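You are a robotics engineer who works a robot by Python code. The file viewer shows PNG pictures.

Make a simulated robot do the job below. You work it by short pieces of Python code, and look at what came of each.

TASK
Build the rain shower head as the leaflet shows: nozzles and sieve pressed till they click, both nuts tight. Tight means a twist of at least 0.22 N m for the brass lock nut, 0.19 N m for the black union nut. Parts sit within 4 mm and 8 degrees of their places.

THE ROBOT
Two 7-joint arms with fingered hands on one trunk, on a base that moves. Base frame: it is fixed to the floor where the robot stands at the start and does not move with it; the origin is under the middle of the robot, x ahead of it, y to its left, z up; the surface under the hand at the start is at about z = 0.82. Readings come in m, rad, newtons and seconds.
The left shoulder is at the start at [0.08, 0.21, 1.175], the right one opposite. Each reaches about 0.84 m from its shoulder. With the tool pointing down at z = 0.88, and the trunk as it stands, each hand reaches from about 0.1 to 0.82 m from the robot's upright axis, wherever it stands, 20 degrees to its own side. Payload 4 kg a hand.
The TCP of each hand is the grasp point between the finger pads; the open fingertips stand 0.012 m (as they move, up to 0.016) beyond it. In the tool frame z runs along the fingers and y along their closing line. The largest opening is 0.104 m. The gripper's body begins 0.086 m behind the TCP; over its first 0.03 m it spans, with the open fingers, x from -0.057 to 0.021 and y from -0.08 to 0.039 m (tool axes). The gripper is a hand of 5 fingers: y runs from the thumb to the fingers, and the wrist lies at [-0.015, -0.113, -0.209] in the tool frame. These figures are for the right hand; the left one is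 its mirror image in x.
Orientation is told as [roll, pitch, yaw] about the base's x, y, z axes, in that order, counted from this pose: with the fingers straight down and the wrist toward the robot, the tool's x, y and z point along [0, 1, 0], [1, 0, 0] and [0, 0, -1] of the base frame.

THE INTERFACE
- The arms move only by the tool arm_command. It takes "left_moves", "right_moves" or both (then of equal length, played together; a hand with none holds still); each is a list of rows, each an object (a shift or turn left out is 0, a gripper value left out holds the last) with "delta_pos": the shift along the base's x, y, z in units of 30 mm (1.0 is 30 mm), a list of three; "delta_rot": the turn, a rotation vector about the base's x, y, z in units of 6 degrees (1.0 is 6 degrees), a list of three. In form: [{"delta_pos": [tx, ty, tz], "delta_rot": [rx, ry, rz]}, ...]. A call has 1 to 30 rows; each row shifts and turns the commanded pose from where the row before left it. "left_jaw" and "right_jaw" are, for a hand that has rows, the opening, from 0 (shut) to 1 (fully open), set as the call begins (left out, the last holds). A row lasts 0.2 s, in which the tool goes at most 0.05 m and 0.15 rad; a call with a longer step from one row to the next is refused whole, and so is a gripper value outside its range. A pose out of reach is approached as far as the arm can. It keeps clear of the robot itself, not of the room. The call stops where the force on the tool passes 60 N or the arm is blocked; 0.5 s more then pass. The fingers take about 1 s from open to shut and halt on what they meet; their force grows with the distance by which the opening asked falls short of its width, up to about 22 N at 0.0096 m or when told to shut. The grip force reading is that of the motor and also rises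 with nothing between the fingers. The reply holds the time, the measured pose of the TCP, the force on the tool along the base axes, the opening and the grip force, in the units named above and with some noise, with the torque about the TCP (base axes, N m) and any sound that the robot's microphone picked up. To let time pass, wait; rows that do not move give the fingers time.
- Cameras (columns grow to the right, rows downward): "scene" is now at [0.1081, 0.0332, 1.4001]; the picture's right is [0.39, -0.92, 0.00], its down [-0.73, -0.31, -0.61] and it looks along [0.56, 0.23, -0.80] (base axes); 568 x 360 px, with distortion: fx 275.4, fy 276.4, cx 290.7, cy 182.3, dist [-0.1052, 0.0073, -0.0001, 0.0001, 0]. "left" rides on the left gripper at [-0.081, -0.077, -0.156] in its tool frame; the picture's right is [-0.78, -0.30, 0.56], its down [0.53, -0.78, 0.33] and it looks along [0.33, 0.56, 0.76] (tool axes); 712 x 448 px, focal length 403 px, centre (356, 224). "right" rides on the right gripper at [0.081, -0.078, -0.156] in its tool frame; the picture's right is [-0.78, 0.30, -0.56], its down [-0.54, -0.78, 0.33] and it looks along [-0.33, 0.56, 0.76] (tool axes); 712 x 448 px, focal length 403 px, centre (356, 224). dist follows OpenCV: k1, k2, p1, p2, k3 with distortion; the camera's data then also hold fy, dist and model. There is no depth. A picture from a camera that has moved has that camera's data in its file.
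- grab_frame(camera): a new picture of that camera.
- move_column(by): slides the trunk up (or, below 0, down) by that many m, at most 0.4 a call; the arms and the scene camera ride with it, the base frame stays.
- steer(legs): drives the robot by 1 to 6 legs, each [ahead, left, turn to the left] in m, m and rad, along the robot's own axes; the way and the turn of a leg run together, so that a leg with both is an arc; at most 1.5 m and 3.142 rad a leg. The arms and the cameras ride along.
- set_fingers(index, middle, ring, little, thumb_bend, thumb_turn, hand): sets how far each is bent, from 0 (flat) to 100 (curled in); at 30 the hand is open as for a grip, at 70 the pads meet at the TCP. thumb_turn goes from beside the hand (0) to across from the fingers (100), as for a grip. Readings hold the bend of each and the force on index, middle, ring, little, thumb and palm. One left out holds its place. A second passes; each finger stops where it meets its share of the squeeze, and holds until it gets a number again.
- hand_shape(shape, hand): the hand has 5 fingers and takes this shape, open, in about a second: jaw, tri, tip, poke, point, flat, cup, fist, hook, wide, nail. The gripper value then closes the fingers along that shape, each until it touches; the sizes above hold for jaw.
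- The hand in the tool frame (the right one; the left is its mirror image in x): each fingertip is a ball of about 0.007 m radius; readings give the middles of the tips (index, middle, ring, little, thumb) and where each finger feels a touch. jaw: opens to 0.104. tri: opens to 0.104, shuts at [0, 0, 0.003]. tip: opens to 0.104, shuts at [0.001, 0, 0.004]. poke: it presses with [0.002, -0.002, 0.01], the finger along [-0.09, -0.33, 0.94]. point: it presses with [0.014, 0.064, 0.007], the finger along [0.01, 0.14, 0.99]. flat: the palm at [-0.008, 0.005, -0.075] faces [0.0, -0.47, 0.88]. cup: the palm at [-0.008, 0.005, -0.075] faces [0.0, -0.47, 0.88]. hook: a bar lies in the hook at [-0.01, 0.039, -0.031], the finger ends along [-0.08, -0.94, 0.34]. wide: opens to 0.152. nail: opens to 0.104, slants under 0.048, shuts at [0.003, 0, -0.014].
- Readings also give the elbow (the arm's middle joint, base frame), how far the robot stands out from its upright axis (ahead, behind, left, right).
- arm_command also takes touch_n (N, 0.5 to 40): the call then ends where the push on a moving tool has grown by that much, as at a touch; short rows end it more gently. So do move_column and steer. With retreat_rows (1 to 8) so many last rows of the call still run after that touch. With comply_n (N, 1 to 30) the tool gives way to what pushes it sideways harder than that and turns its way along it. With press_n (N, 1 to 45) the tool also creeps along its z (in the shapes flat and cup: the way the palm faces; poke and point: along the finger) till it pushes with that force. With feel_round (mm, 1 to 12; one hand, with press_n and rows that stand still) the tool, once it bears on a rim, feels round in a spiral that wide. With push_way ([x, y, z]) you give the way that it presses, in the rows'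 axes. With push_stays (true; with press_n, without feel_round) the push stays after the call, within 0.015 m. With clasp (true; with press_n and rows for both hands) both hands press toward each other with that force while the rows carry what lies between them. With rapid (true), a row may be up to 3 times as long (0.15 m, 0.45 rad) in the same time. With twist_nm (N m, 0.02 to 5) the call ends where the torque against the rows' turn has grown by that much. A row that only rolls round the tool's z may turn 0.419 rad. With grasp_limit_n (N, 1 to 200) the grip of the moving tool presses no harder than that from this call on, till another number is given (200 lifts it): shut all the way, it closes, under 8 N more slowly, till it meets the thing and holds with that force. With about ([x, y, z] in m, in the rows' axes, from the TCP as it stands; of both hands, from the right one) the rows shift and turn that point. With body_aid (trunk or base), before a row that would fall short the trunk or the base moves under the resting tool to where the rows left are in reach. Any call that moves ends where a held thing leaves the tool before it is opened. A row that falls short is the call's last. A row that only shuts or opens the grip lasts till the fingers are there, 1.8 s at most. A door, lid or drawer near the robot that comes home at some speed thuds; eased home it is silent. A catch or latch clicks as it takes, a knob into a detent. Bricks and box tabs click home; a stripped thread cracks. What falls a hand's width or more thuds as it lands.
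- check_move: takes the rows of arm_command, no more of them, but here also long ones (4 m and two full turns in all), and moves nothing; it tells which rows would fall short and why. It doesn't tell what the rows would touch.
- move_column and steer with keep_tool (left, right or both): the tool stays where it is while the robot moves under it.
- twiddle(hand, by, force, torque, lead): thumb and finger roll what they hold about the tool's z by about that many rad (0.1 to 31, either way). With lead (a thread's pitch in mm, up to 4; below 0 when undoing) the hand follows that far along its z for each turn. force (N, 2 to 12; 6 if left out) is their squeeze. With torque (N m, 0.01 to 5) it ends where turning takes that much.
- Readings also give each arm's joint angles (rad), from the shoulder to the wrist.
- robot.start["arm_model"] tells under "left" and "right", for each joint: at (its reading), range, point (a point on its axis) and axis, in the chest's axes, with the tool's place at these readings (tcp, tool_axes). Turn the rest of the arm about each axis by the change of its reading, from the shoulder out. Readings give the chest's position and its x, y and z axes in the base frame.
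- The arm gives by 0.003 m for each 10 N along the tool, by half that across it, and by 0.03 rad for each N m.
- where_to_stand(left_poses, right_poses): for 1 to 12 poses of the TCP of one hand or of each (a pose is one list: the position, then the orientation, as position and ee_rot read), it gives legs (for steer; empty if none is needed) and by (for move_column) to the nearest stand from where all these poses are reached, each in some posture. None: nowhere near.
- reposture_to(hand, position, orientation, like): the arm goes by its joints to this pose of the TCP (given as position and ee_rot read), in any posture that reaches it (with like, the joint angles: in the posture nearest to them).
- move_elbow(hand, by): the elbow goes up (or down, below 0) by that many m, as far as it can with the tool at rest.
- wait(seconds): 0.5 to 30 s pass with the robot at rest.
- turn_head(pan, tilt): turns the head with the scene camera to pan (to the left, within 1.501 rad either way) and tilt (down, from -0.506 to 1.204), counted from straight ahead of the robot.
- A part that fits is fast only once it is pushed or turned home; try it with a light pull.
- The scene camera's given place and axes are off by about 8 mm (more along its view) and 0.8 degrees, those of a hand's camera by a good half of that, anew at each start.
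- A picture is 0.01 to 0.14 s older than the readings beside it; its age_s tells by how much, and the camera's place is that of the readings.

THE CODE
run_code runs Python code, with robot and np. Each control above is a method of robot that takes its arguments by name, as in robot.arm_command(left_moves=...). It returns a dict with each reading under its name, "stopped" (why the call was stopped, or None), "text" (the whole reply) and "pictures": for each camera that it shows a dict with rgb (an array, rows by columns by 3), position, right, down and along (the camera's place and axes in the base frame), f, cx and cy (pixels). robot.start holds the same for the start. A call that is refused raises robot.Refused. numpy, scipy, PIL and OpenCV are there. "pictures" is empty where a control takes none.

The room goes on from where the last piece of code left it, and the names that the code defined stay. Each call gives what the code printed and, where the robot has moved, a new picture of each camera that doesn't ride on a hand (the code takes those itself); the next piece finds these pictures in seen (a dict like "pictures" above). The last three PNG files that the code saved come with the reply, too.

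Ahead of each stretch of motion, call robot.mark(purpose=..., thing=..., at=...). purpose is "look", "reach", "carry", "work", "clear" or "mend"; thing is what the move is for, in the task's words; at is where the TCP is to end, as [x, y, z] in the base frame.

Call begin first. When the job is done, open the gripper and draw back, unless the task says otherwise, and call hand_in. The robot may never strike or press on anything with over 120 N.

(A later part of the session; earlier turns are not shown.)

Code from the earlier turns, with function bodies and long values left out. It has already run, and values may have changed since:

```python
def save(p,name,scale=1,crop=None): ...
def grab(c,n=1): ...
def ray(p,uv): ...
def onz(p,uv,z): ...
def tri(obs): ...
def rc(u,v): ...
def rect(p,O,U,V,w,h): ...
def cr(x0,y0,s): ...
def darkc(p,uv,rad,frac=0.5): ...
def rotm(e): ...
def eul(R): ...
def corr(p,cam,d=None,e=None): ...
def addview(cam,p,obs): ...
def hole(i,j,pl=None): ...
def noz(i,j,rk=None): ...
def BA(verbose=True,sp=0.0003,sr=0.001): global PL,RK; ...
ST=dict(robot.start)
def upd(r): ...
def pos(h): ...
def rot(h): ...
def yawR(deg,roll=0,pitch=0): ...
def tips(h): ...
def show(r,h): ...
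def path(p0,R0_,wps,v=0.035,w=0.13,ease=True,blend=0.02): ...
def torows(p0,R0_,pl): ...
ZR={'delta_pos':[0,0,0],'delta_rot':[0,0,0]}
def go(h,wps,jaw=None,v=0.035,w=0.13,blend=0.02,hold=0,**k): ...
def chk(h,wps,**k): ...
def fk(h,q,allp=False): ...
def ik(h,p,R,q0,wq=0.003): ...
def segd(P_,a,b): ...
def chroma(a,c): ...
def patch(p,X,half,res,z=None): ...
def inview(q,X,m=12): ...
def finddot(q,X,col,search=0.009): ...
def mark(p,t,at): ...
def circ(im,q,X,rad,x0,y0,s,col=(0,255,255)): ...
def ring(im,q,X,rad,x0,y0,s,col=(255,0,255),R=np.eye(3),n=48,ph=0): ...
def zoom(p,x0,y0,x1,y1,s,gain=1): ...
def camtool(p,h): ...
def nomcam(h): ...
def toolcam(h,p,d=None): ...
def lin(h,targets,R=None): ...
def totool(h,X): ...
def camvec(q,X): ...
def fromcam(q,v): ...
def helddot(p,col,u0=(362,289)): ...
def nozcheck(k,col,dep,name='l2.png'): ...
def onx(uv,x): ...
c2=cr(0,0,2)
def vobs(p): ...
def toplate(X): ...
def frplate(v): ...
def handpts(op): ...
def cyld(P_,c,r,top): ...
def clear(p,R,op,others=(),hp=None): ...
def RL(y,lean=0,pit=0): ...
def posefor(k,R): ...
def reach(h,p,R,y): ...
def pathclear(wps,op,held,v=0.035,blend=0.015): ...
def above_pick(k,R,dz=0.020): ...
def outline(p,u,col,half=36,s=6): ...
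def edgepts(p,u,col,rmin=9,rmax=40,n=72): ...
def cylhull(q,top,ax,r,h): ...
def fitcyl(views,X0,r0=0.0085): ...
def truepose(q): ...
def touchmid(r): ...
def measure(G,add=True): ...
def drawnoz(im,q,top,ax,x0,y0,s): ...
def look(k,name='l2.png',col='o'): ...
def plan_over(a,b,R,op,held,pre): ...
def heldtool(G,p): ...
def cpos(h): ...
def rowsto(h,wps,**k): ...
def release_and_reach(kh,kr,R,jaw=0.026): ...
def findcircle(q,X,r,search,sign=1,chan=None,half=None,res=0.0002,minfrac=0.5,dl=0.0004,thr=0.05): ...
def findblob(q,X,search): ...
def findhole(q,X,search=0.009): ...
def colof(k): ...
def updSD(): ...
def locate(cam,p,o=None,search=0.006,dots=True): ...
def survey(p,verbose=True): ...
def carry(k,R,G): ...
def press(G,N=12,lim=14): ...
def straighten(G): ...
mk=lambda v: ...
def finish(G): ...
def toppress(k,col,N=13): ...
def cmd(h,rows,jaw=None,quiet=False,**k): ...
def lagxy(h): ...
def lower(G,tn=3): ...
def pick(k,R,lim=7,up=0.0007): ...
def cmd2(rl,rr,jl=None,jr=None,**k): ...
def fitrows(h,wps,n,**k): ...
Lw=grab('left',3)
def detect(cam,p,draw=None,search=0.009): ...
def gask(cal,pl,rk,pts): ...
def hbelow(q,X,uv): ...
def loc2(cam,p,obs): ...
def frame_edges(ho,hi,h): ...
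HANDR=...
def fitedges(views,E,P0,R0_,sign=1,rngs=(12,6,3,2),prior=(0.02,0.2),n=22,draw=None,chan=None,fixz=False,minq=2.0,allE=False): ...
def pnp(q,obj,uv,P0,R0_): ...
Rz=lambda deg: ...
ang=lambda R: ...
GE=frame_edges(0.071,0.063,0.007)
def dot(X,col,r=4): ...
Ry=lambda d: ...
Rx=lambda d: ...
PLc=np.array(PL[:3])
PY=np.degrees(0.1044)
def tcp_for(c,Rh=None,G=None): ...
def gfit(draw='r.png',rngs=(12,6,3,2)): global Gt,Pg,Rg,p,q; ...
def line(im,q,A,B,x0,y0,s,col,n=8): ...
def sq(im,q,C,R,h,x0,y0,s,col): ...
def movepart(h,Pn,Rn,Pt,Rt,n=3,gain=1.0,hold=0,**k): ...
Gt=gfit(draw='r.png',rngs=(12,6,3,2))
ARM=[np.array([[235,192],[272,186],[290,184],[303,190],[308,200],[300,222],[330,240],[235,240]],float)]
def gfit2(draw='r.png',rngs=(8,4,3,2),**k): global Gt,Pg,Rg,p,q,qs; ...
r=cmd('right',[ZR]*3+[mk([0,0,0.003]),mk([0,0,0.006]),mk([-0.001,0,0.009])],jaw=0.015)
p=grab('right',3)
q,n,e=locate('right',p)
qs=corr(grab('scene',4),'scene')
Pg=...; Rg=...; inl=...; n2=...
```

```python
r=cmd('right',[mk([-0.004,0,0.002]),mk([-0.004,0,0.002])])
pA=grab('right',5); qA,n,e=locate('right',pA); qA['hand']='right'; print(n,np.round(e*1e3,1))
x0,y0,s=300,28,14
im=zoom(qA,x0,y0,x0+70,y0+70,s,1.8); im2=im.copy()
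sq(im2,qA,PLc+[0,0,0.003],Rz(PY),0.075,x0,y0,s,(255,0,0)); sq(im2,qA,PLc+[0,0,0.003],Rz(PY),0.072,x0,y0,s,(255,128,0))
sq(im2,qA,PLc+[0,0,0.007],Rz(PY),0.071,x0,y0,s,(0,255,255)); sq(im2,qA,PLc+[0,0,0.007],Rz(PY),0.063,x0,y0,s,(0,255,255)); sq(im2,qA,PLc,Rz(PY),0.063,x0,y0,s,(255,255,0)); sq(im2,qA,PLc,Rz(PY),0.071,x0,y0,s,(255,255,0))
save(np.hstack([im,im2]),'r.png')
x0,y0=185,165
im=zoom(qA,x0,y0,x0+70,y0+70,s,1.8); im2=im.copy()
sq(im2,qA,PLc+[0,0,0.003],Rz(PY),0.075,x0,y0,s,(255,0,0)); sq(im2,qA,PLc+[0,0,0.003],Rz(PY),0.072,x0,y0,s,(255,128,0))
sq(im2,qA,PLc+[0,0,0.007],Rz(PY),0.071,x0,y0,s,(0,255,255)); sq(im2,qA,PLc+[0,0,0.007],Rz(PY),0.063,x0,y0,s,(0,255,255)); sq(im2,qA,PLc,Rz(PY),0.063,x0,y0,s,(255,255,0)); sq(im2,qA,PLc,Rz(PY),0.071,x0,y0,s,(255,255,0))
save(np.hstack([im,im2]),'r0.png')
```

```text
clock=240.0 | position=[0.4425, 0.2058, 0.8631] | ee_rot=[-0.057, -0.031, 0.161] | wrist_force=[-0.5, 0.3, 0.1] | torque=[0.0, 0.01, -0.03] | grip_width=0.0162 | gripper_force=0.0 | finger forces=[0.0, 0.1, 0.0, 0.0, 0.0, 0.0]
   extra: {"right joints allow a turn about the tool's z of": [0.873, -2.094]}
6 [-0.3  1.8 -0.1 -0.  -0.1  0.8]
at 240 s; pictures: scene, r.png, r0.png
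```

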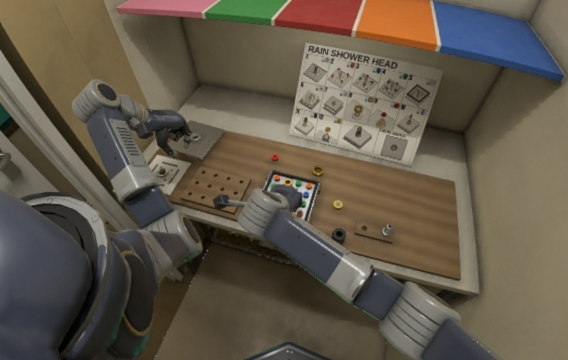

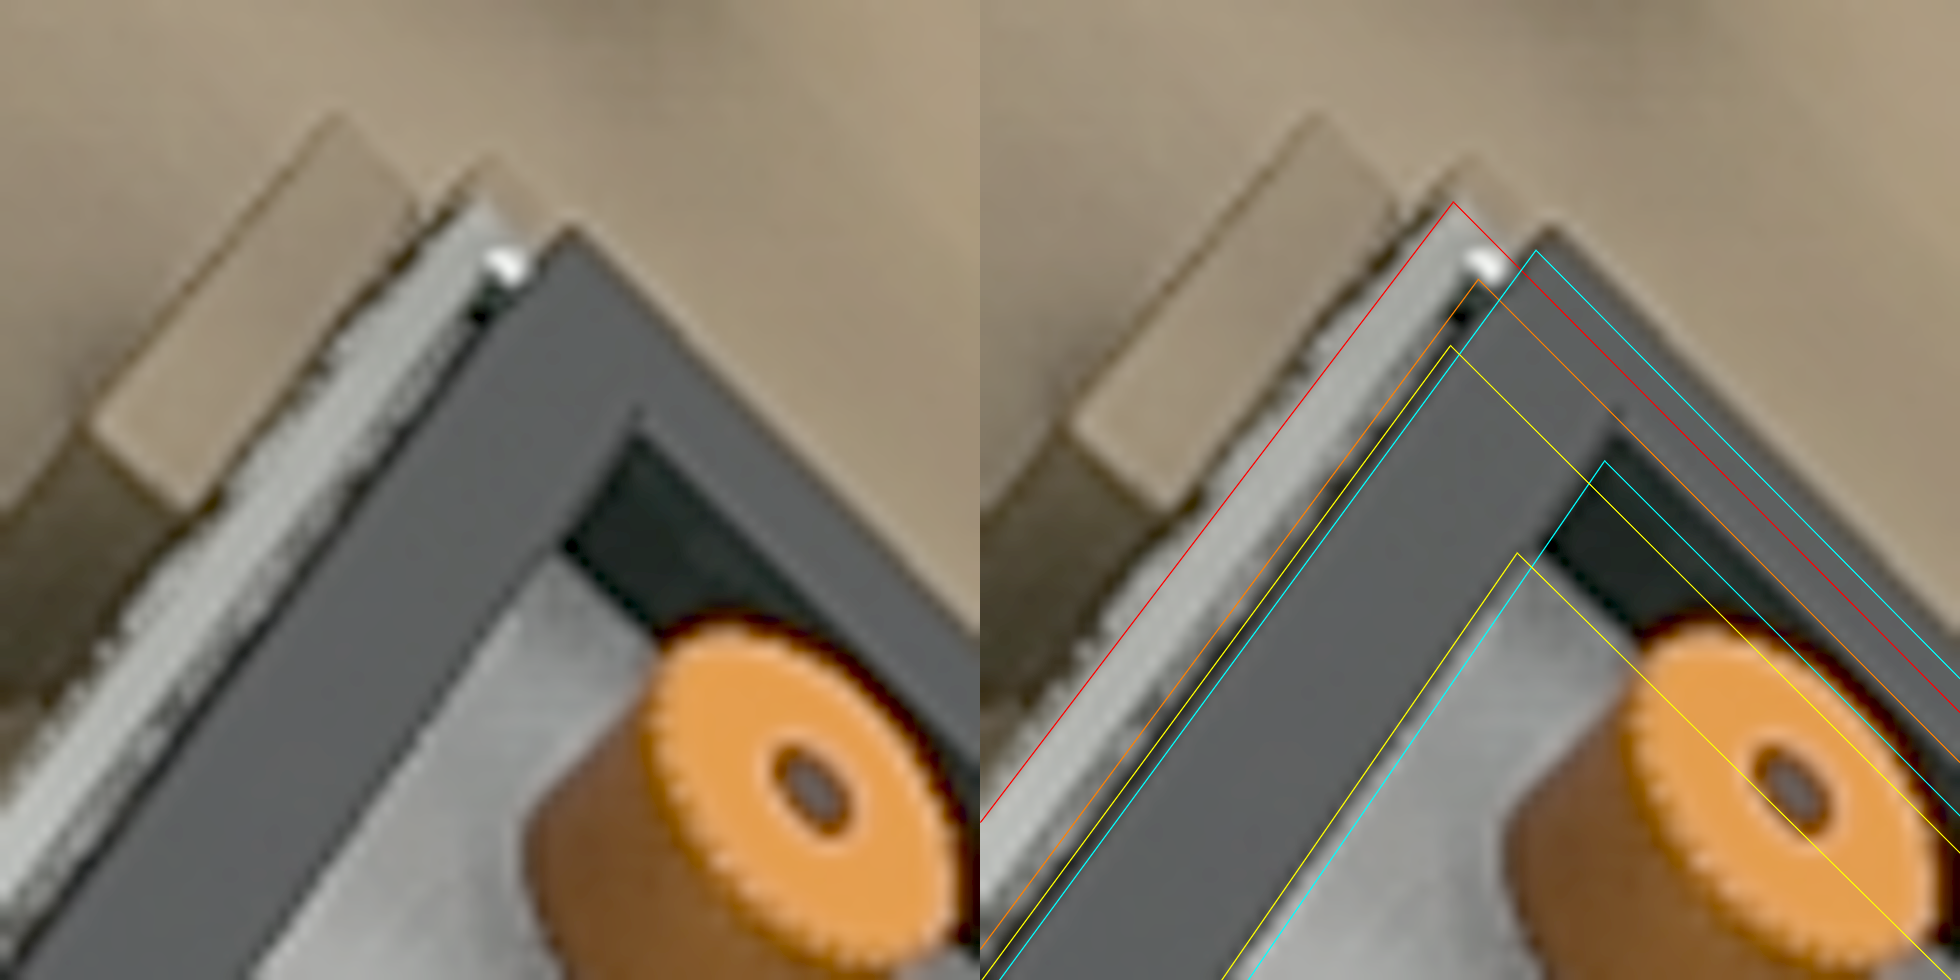

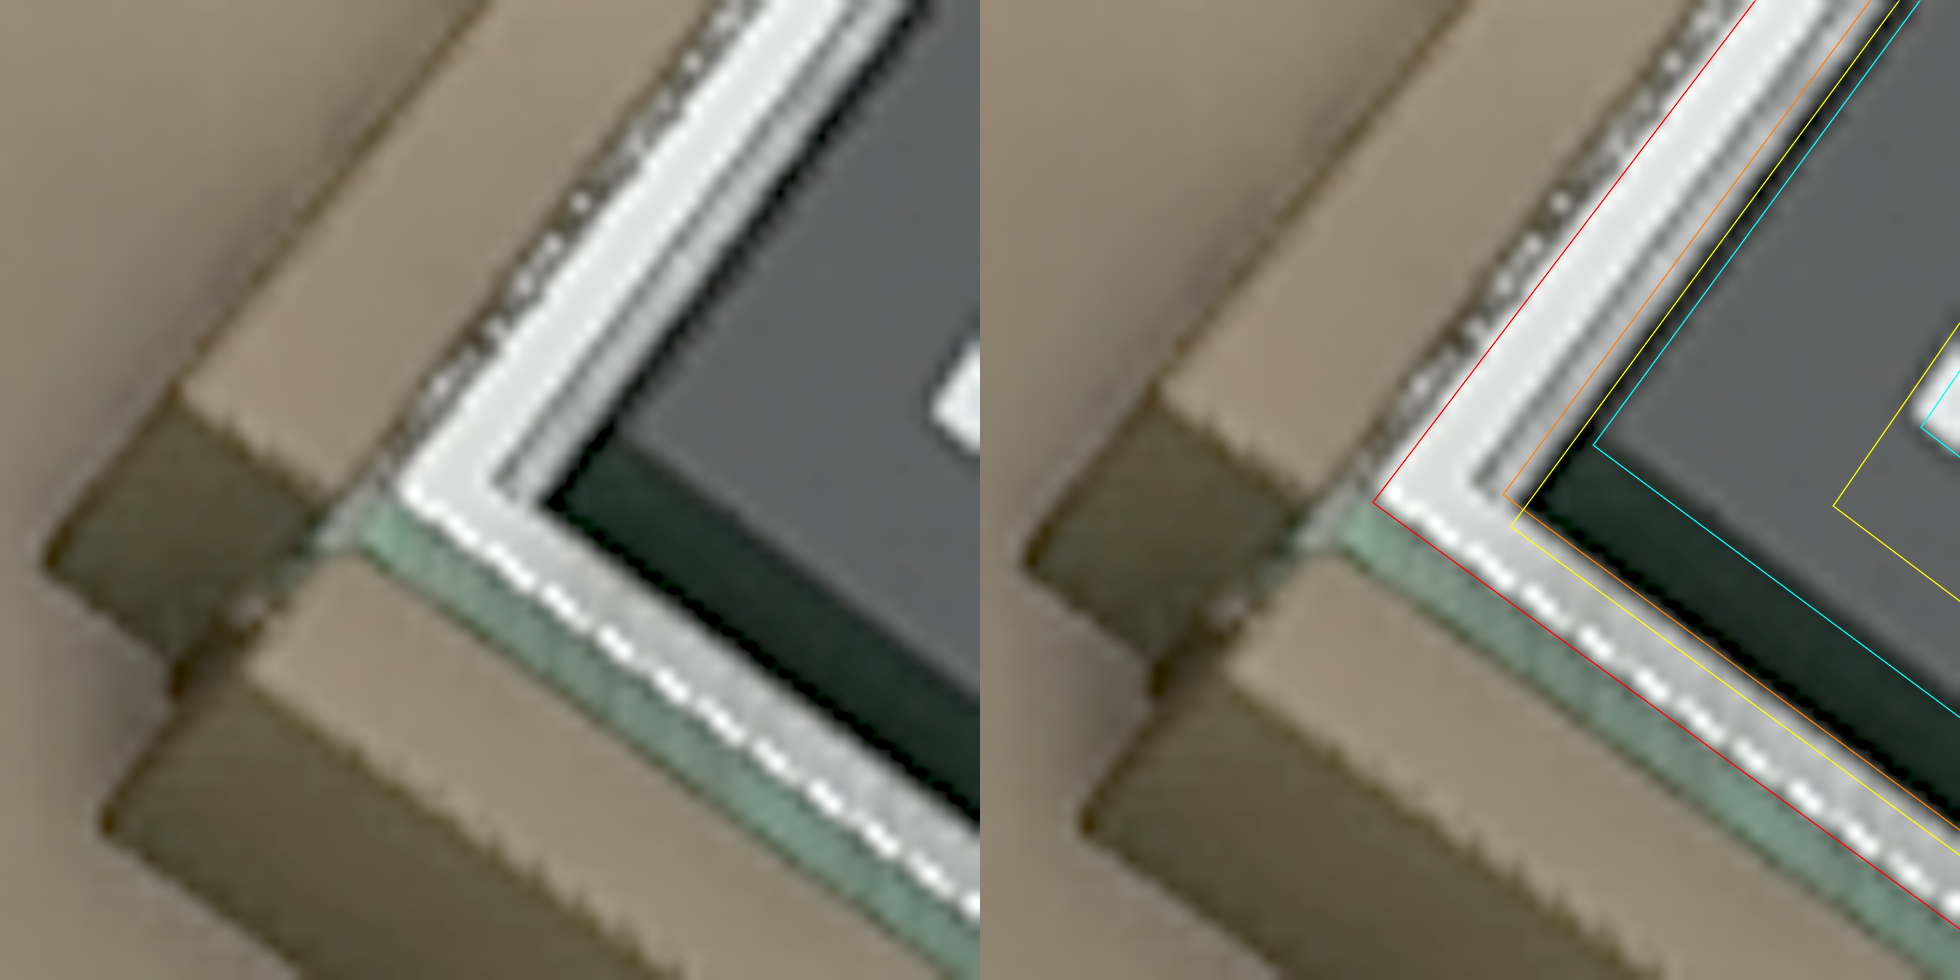

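```python
pL=grab('left',5); qL,n,e=locate('left',pL); print(n,np.round(e*1e3,1))
save(zoom(qL,260,320,500,448,6,1.2),'l.png')
sc=grab('scene',6); qs=corr(sc,'scene'); save(zoom(qs,135,110,235,205,11,1.2),'s.png')
save(Lw,'lw.png',2)
```

```text
11 [-0.3 -0.3  0.1 -0.1  0.5 -0.6]
at 240 s; pictures: l.png, s.png, lw.png
```

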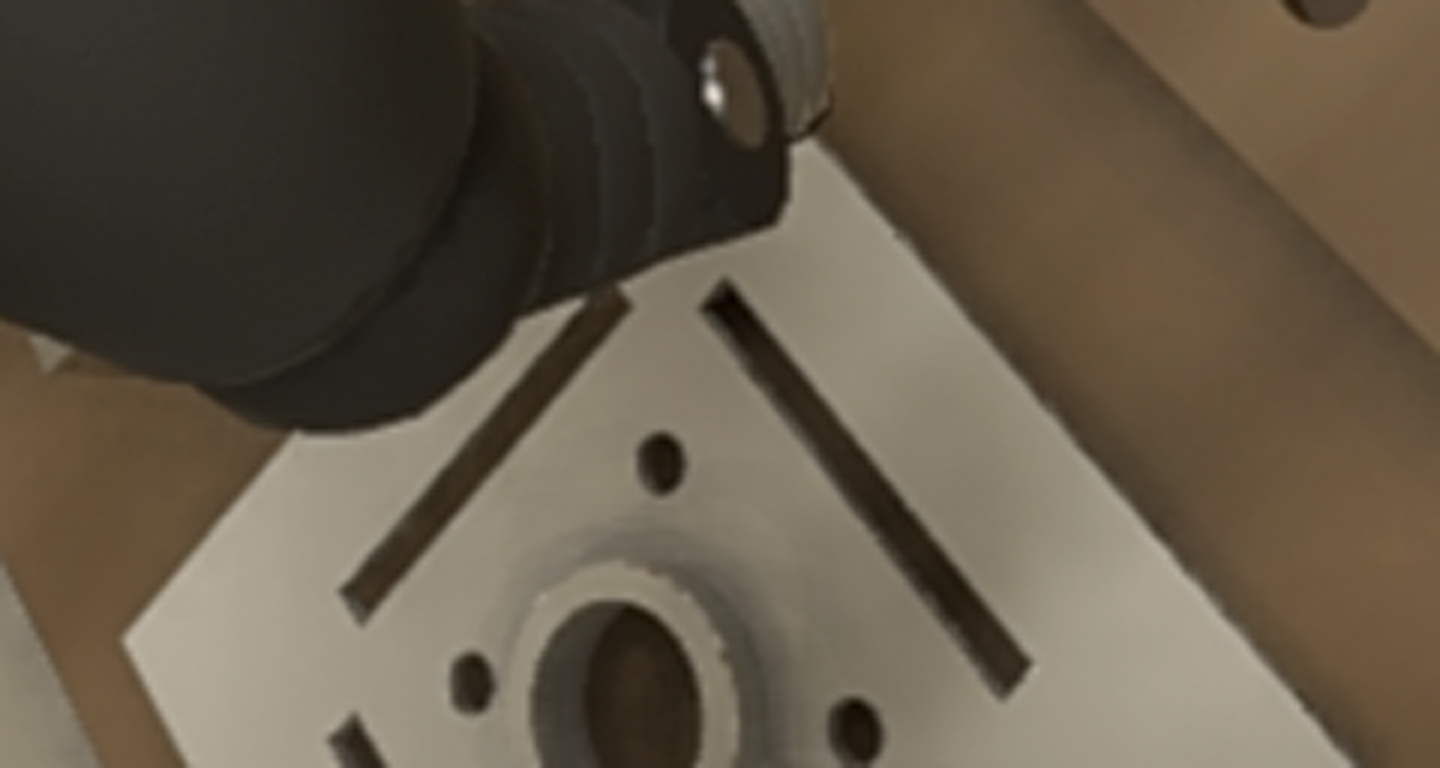

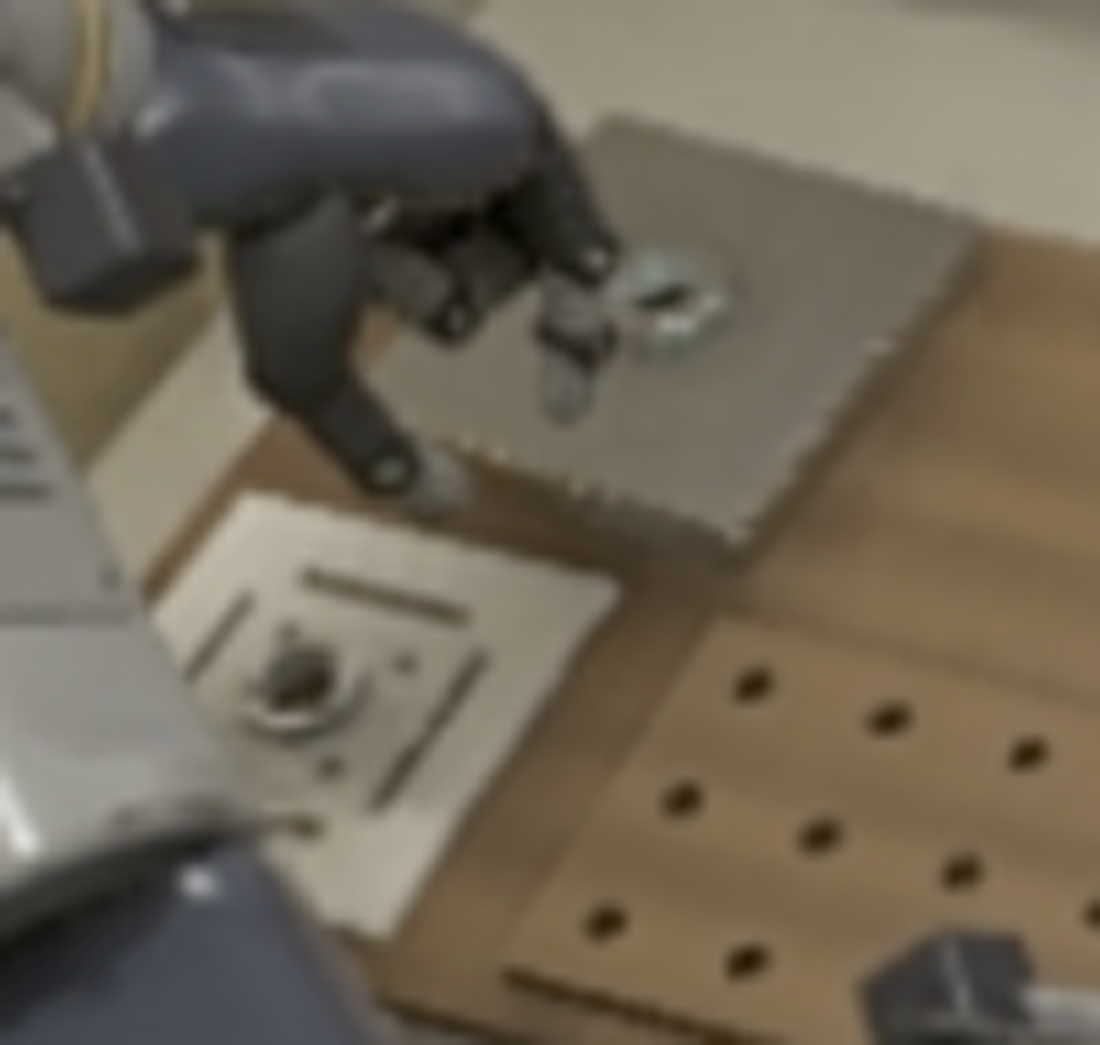

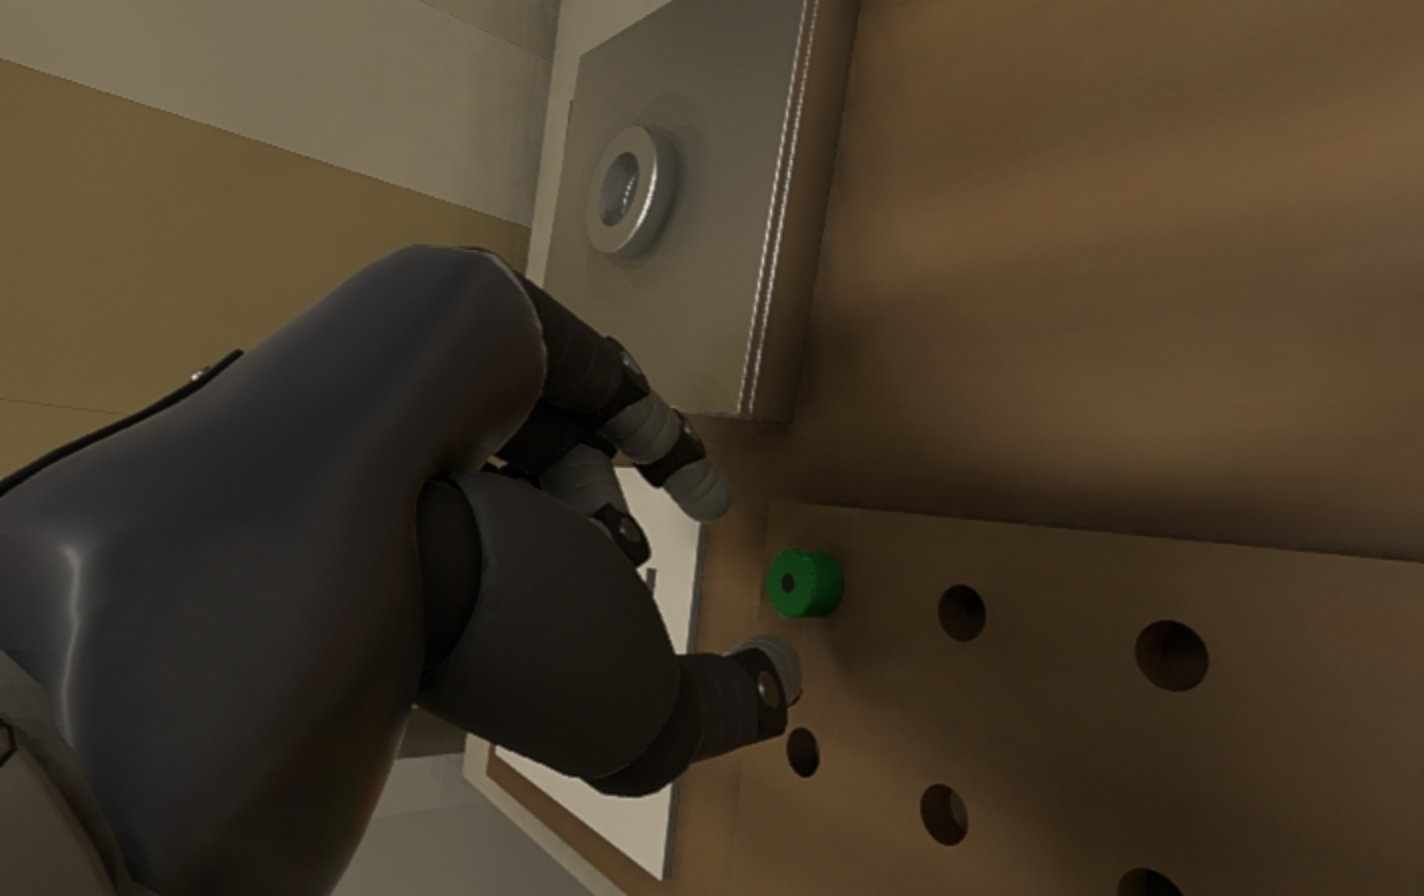

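```python
a=cr(260,320,6); b=cr(135,110,11)
W={}
for k,u,v in [('farleft',(122,640),(245,495)),('hFR',(661,464),(404,664)),('hNR',(857,731),(333,768)),('hFL',(472,683),(290,635))]:
    X,e=tri([(qL,a(*u)),(qs,b(*v))]); print(k,np.round(X,4),e,np.round(onz(qL,a(*u),0.837),4)); W[k]=onz(qL,a(*u),0.837)
d1=W['hFR']-W['hNR']; d2=W['hFL']-W['hFR']; print(np.linalg.norm(d1),np.degrees(np.arctan2(d1[1],d1[0])),np.linalg.norm(d2),np.degrees(np.arctan2(d2[1],d2[0]))-90)
WC=(W['hFL']+W['hNR'])/2; WY=np.degrees(np.arctan2(d1[1],d1[0])); print(WC,Rz(-WY)@(W['farleft']-WC))
x0,y0,s=260,320,6; im=zoom(qL,x0,y0,500,448,s,1.2)
for z,col in[(0.008,(255,0,0))]:
    ring(im,qL,WC+[0,0,z],0.0175,x0,y0,s,col); ring(im,qL,WC+[0,0,z],0.0128,x0,y0,s,col)
ring(im,qL,WC+[0,0,-0.003],0.0128,x0,y0,s,(0,255,0)); sq(im,qL,WC,Rz(WY),0.062,x0,y0,s,(0,255,255))
for i in(-1,1):
  for j in(-1,1): ring(im,qL,WC+Rz(WY)@[.02*i,.02*j,0],0.0033,x0,y0,s,(255,255,0))
save(im,'l.png')
```

```text
farleft [0.5058 0.683  0.8374] [array([-0. ,  0.8]), array([ 0.2, -0.1])] [0.5065 0.683  0.837 ]
hFR [0.4706 0.5941 0.8384] [array([0.1, 0.8]), array([ 0.2, -0.1])] [0.4716 0.5945 0.837 ]
hNR [0.4314 0.589  0.8389] [array([-0. ,  0.1]), array([ 0., -0.])] [0.4318 0.5898 0.837 ]
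hFL [0.4676 0.6352 0.8355] [array([-0. ,  0.5]), array([ 0.1, -0. ])] [0.4673 0.6341 0.837 ]
0.040008399655067674 6.712039564402471 0.0398150371984086 6.067022915747245
[0.4496 0.612  0.837 ] [0.0648 0.0639 0.    ]
at 240 s; pictures: l.png
```

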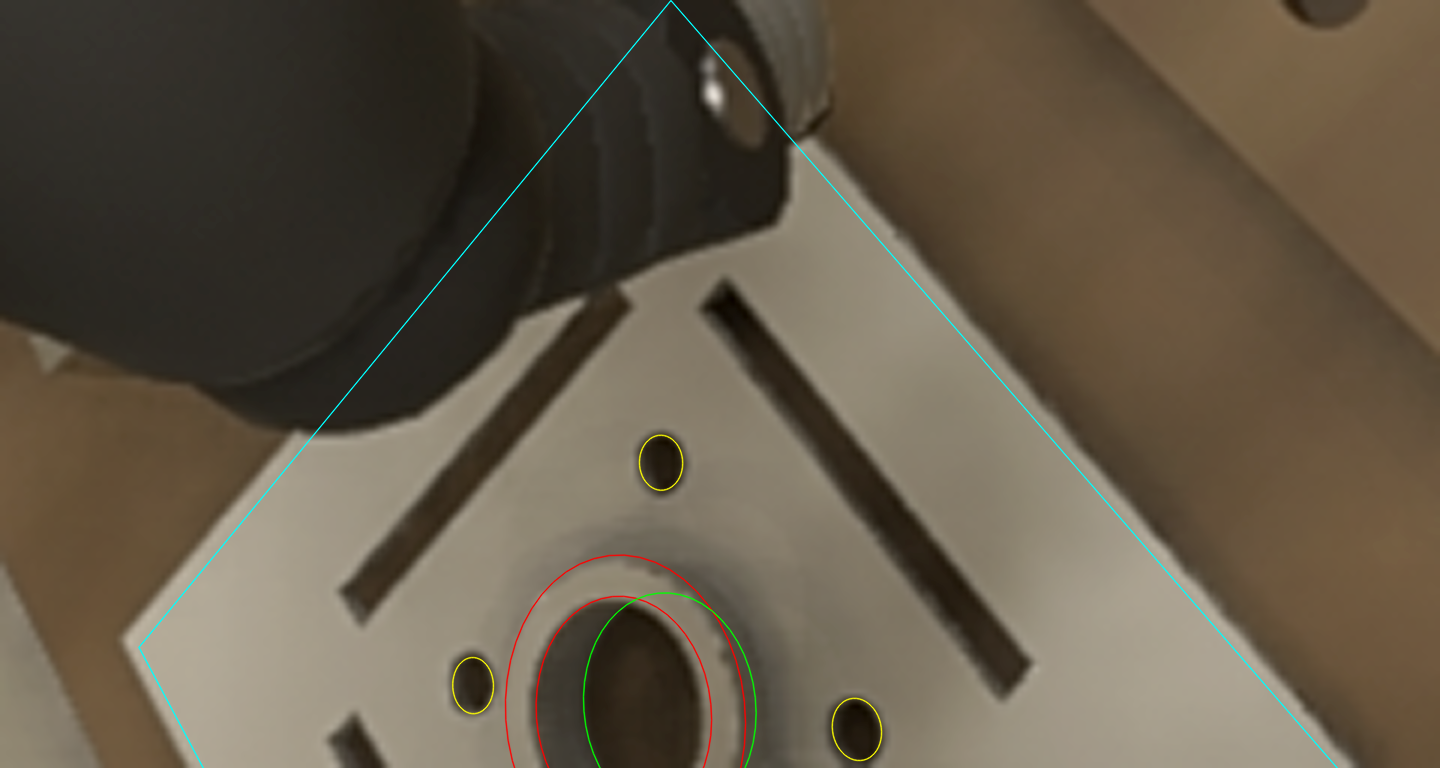

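```python
WY=6.4
Rw=yawR(WY)
chk('left',[(np.array([0.452,0.60,0.92]),Rw),(np.array([WC[0],WC[1],0.848]),Rw),(np.array([WC[0],WC[1]-0.03,0.95]),Rw),(PLc+[0,0,0.10],Rw),(PLc+[0,0,0.025],Rw)])
for y in (6,25,40):
    R_=yawR(y); print(y)
    print(robot.check_move(left_moves=torows(pos('left'),rot('left'),[(np.array([0.61,0.60,0.95]),R_),(np.array([0.61,0.60,0.865]),R_),(np.array([0.58,0.5,0.96]),R_),(PLc+[0,0,0.11],R_),(PLc+[0,0,0.035],R_)]))['text'])
print(ST['left_joint angles'],ST['left_elbow'],ST['right_joint angles'],ST['right_elbow'])
print([j['range'] for j in robot.start['arm_model']['left']['joints']] if 'joints' in robot.start['arm_model']['left'] else robot.start['arm_model']['left'])
```

```text
every row is in reach
left fingertips at the last pose, as now bent (base frame): [[0.535, 0.221, 0.869], [0.512, 0.227, 0.92], [0.507, 0.243, 0.928], [0.505, 0.253, 0.935], [0.497, 0.215, 0.87]]
6
left hand would fall short: row 2 (row 2: joint 4 at its end (1 is at the shoulder); short by 0.007 m and 0.0 rad; the last pose is in reach with the trunk moved by -0.1 m; with body_aid the robot looks for a place from which the rows are in reach)
left fingertips at the last pose, as now bent (base frame): [[0.536, 0.22, 0.878], [0.512, 0.227, 0.929], [0.507, 0.242, 0.937], [0.505, 0.253, 0.944], [0.497, 0.215, 0.879]]
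25
every row is in reach
left fingertips at the last pose, as now bent (base frame): [[0.534, 0.226, 0.878], [0.51, 0.225, 0.929], [0.5, 0.238, 0.937], [0.495, 0.247, 0.944], [0.499, 0.209, 0.879]]
40
every row is in reach
left fingertips at the last pose, as now bent (base frame): [[0.532, 0.23, 0.878], [0.508, 0.222, 0.929], [0.496, 0.233, 0.937], [0.488, 0.241, 0.944], [0.502, 0.205, 0.879]]
[0.71, 0.698, 0.276, 1.372, 0.435, -1.778, -1.054] [0.2183, 0.3231, 1.0352] [-0.607, 0.764, -0.845, 1.021, -0.103, -1.36, 1.187] [0.2536, -0.1082, 1.0503]
{'at': [-1.65632, -1.16029, 2.38412, 2.23734, 1.33483, -1.88408, 0.41626], 'range': [[-1.8675, 1.8675], [-1.15192, 2.16421], [-2.56563, 2.56563], [0.03491, 2.56563], [-2.86234, 2.86234], [-2.00713, 2.00713], [-3.00197, 3.00197]], 'point': [[0.077, 0.2084, 0.0706], [0.0772, 0.2085, 0.0006], [0.0843, 0.2907, -0.0352], [0.0868, 0.4781, -0.1321], [0.1255, 0.4239, -0.0601], [0.229, 0.3454, 0.0972], [0.2713, 0.3455, 0.0414]], 'axis': [[-0.0024, -0.0013, 1.0], [-0.9963, 0.0854, -0.0023], [-0.0793, -0.9141, 0.3978], [0.702, -0.3345, -0.6287], [-0.5072, 0.3848, -0.7711], [-0.3219, -0.9146, -0.2446], [-0.6042, -0.0005, 0.7968]], 'slides': [False, False, False, False, False, False, False], 'tcp': [0.3431, 0.3306, -0.1117], 'tool_axes': [[-0.0003, 1.0, 0.0003], [1.0, 0.0003, 0.003], [0.003, 0.0003, -1.0]]}
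at 240 s; pictures: scene
```

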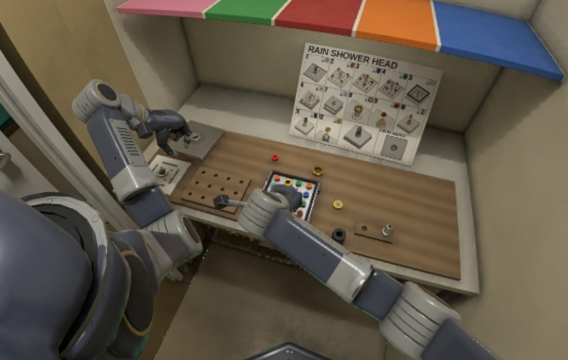

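```python
mark('reach','white plate',[WC[0],WC[1],0.848])
r=upd(robot.hand_shape(shape='tri',hand='left')); print(r['left_fingertips'],r['left_grip_width'])
hovW=np.array([WC[0],WC[1]-0.001,0.885])
rl=fitrows('left',[(np.array([0.452,0.60,0.925]),Rw),(hovW,Rw)],11)
rr=fitrows('right',[(pos('right')+[-0.005,-0.01,0.075],None),(np.array([0.52,-0.03,0.96]),yawR(15))],11)
print(len(rl),len(rr))
r=cmd2(rl,rr,jl=0.052,jr=0.05)
print(r['left_fingertips'],r['left_grip_width'])
pW=grab('left',3); save(pW,'l.png',2); Rpark=grab('right',4); save(Rpark,'r.png',2)
```

```text
[[-0.008, 0.057, 0.0041], [0.0094, 0.0533, 0.0049], [0.0249, -0.0067, -0.0554], [0.0358, -0.0081, -0.0612], [-0.0002, -0.0582, 0.0011]] 0.0977
11 11
left [0.4507, 0.6113, 0.8874] [-0.001, 0.0, 0.107] [0.1, 0.2, 0.9] lag [-0.8 -0.2 -1.7]
right [0.5194, -0.0295, 0.961] [-0.003, 0.001, 0.259] [0.4, -0.1, -0.4] lag [ 0.4 -0.4 -0.7]
[[-0.0085, 0.033, 0.0038], [0.0093, 0.033, 0.0042], [0.0249, -0.0067, -0.0554], [0.0358, -0.0081, -0.0612], [-0.0006, -0.0344, 0.0031]] 0.0519
at 244 s; pictures: scene, l.png, r.png
```

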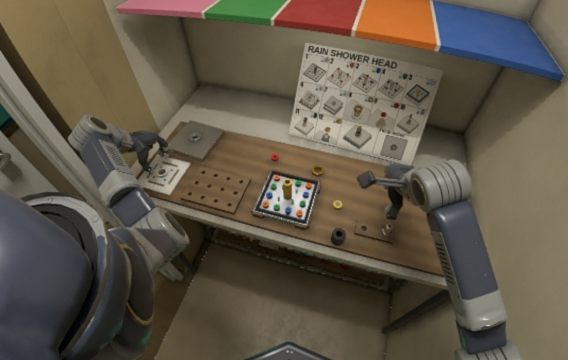

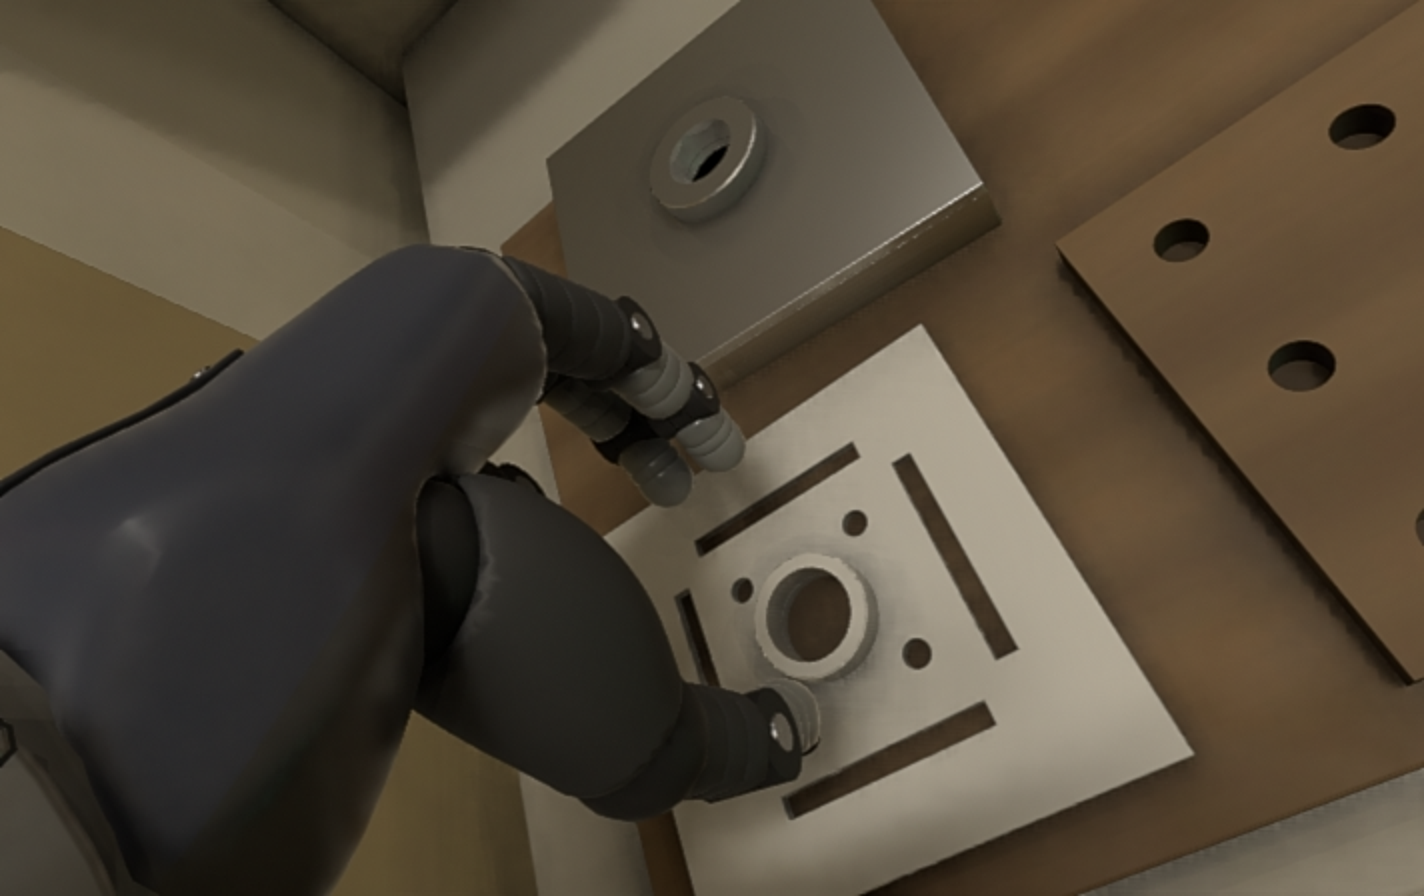

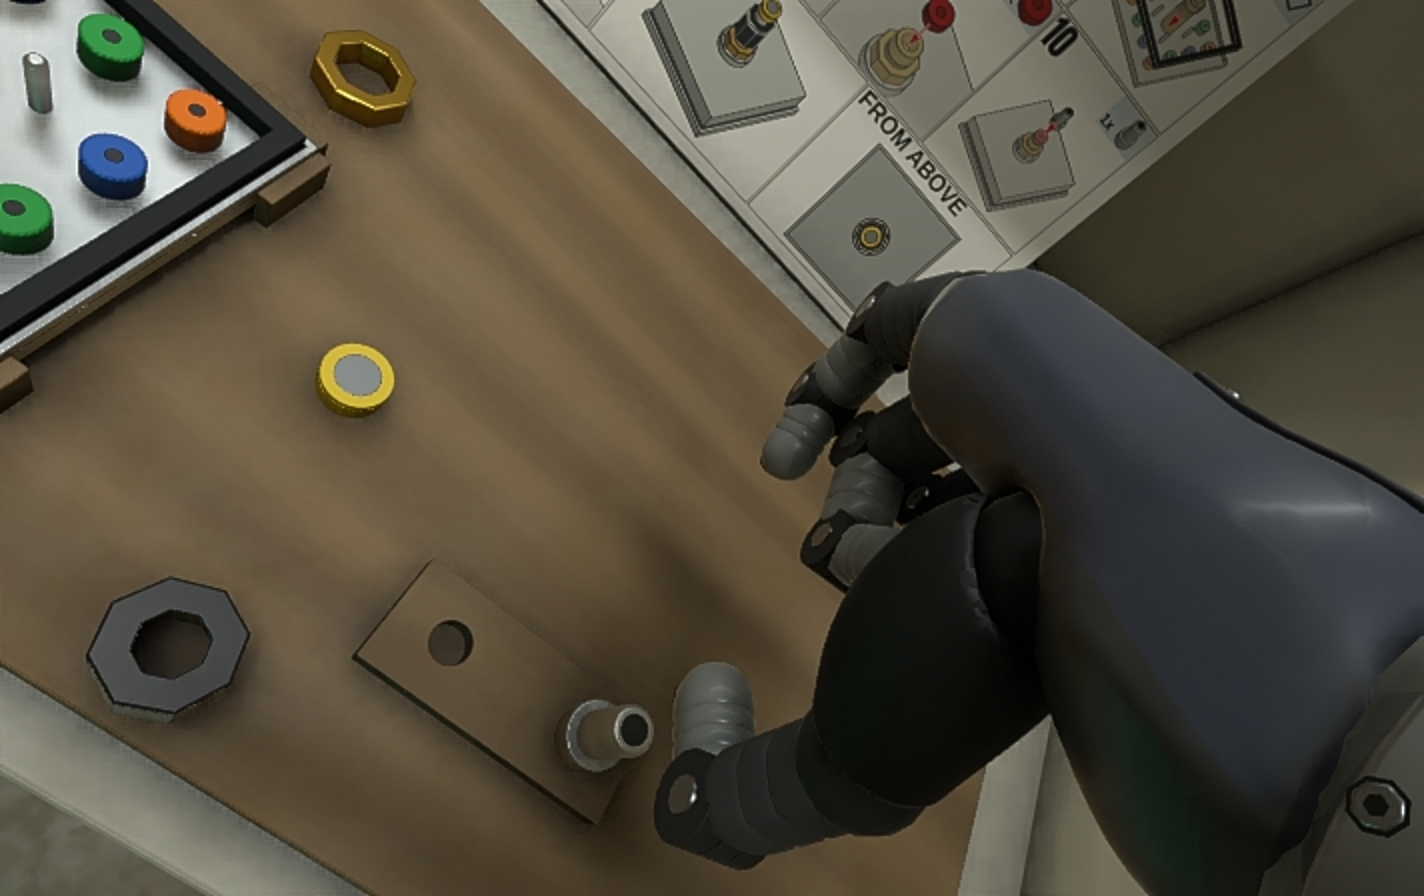

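```python
qW=corr(pW,'left'); qW['hand']='left'
F={'hFR':(855,523),'hNR':(917,653),'hFL':(742,590),'cFR':(921,324),'cNR':(1195,755),'s1':(853,441),'s2':(860,457),'s3':(699,556),'s4':(694,542),'s5':(909,453),'s6':(892,464),'s7':(1019,649),'s8':(998,660),'s9':(986,701),'s10':(997,724),'s11':(789,820),'s12':(782,798)}
X={k:onz(qW,c2(*v),0.837) for k,v in F.items()}
WC2=(X['hFL']+X['hNR'])/2; d=X['cFR']-X['cNR']; WY2=np.degrees(np.arctan2(d[1],d[0])); print(WC2,WY2,np.linalg.norm(d))
for k in X: print(k,np.round(Rz(-WY2)@(X[k]-WC2)*1e3,1),end='; ')
print()
for z in (0.845,0.846,0.847):
    f=findcircle(qW,np.array([WC2[0],WC2[1],z]),0.0125,0.003,sign=1,minfrac=0.3); print(z,None if f is None else (np.round(f[1],4),f[2]))
x0,y0,s=350,245,8; im=zoom(qW,x0,y0,480,360,s,1.2)
ring(im,qW,WC2+[0,0,0.009],0.0165,x0,y0,s,(255,0,0)); ring(im,qW,WC2+[0,0,0.009],0.0125,x0,y0,s,(255,0,0)); ring(im,qW,WC2,0.0165,x0,y0,s,(0,255,0)); save(im,'l.png')
qR=corr(Rpark,'right'); x0,y0,s=0,0,6; im=zoom(qR,x0,y0,220,215,s,1.6)
sq(im,qR,PLc+[0,0,0.003],Rz(PY),0.075,x0,y0,s,(255,0,0));sq(im,qR,PLc+[0,0,0.008],Rz(PY),0.071,x0,y0,s,(0,255,255)); sq(im,qR,PLc+[0,0,0.008],Rz(PY),0.063,x0,y0,s,(0,255,255)); save(im,'r.png')
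```

```text
[0.4483 0.6115 0.837 ] 6.241212028021794 0.12720954188233088
hFR [ 19.7 -19.9   0. ]; hNR [-19.9 -19.9   0. ]; hFL [19.9 19.9  0. ]; cFR [ 63.3 -63.5   0. ]; cNR [-63.9 -63.5   0. ]; s1 [ 42.4 -30.    0. ]; s2 [ 36.7 -29.7   0. ]; s3 [37.3 29.8  0. ]; s4 [42.5 29.9  0. ]; s5 [ 29.5 -42.4   0. ]; s6 [ 29.4 -36.8   0. ]; s7 [-29.9 -42.7   0. ]; s8 [-30.1 -37.1   0. ]; s9 [-37.2 -30.    0. ]; s10 [-42.7 -29.9   0. ]; s11 [-42.4  29.7   0. ]; s12 [-36.9  29.6   0. ]; 
0.845 (array([0.4487, 0.6122, 0.845 ]), np.float64(1.0))
0.846 (array([0.4484, 0.6118, 0.846 ]), np.float64(0.9583333333333334))
0.847 (array([0.448 , 0.6113, 0.847 ]), np.float64(1.0))
at 244 s; pictures: l.png, r.png
```

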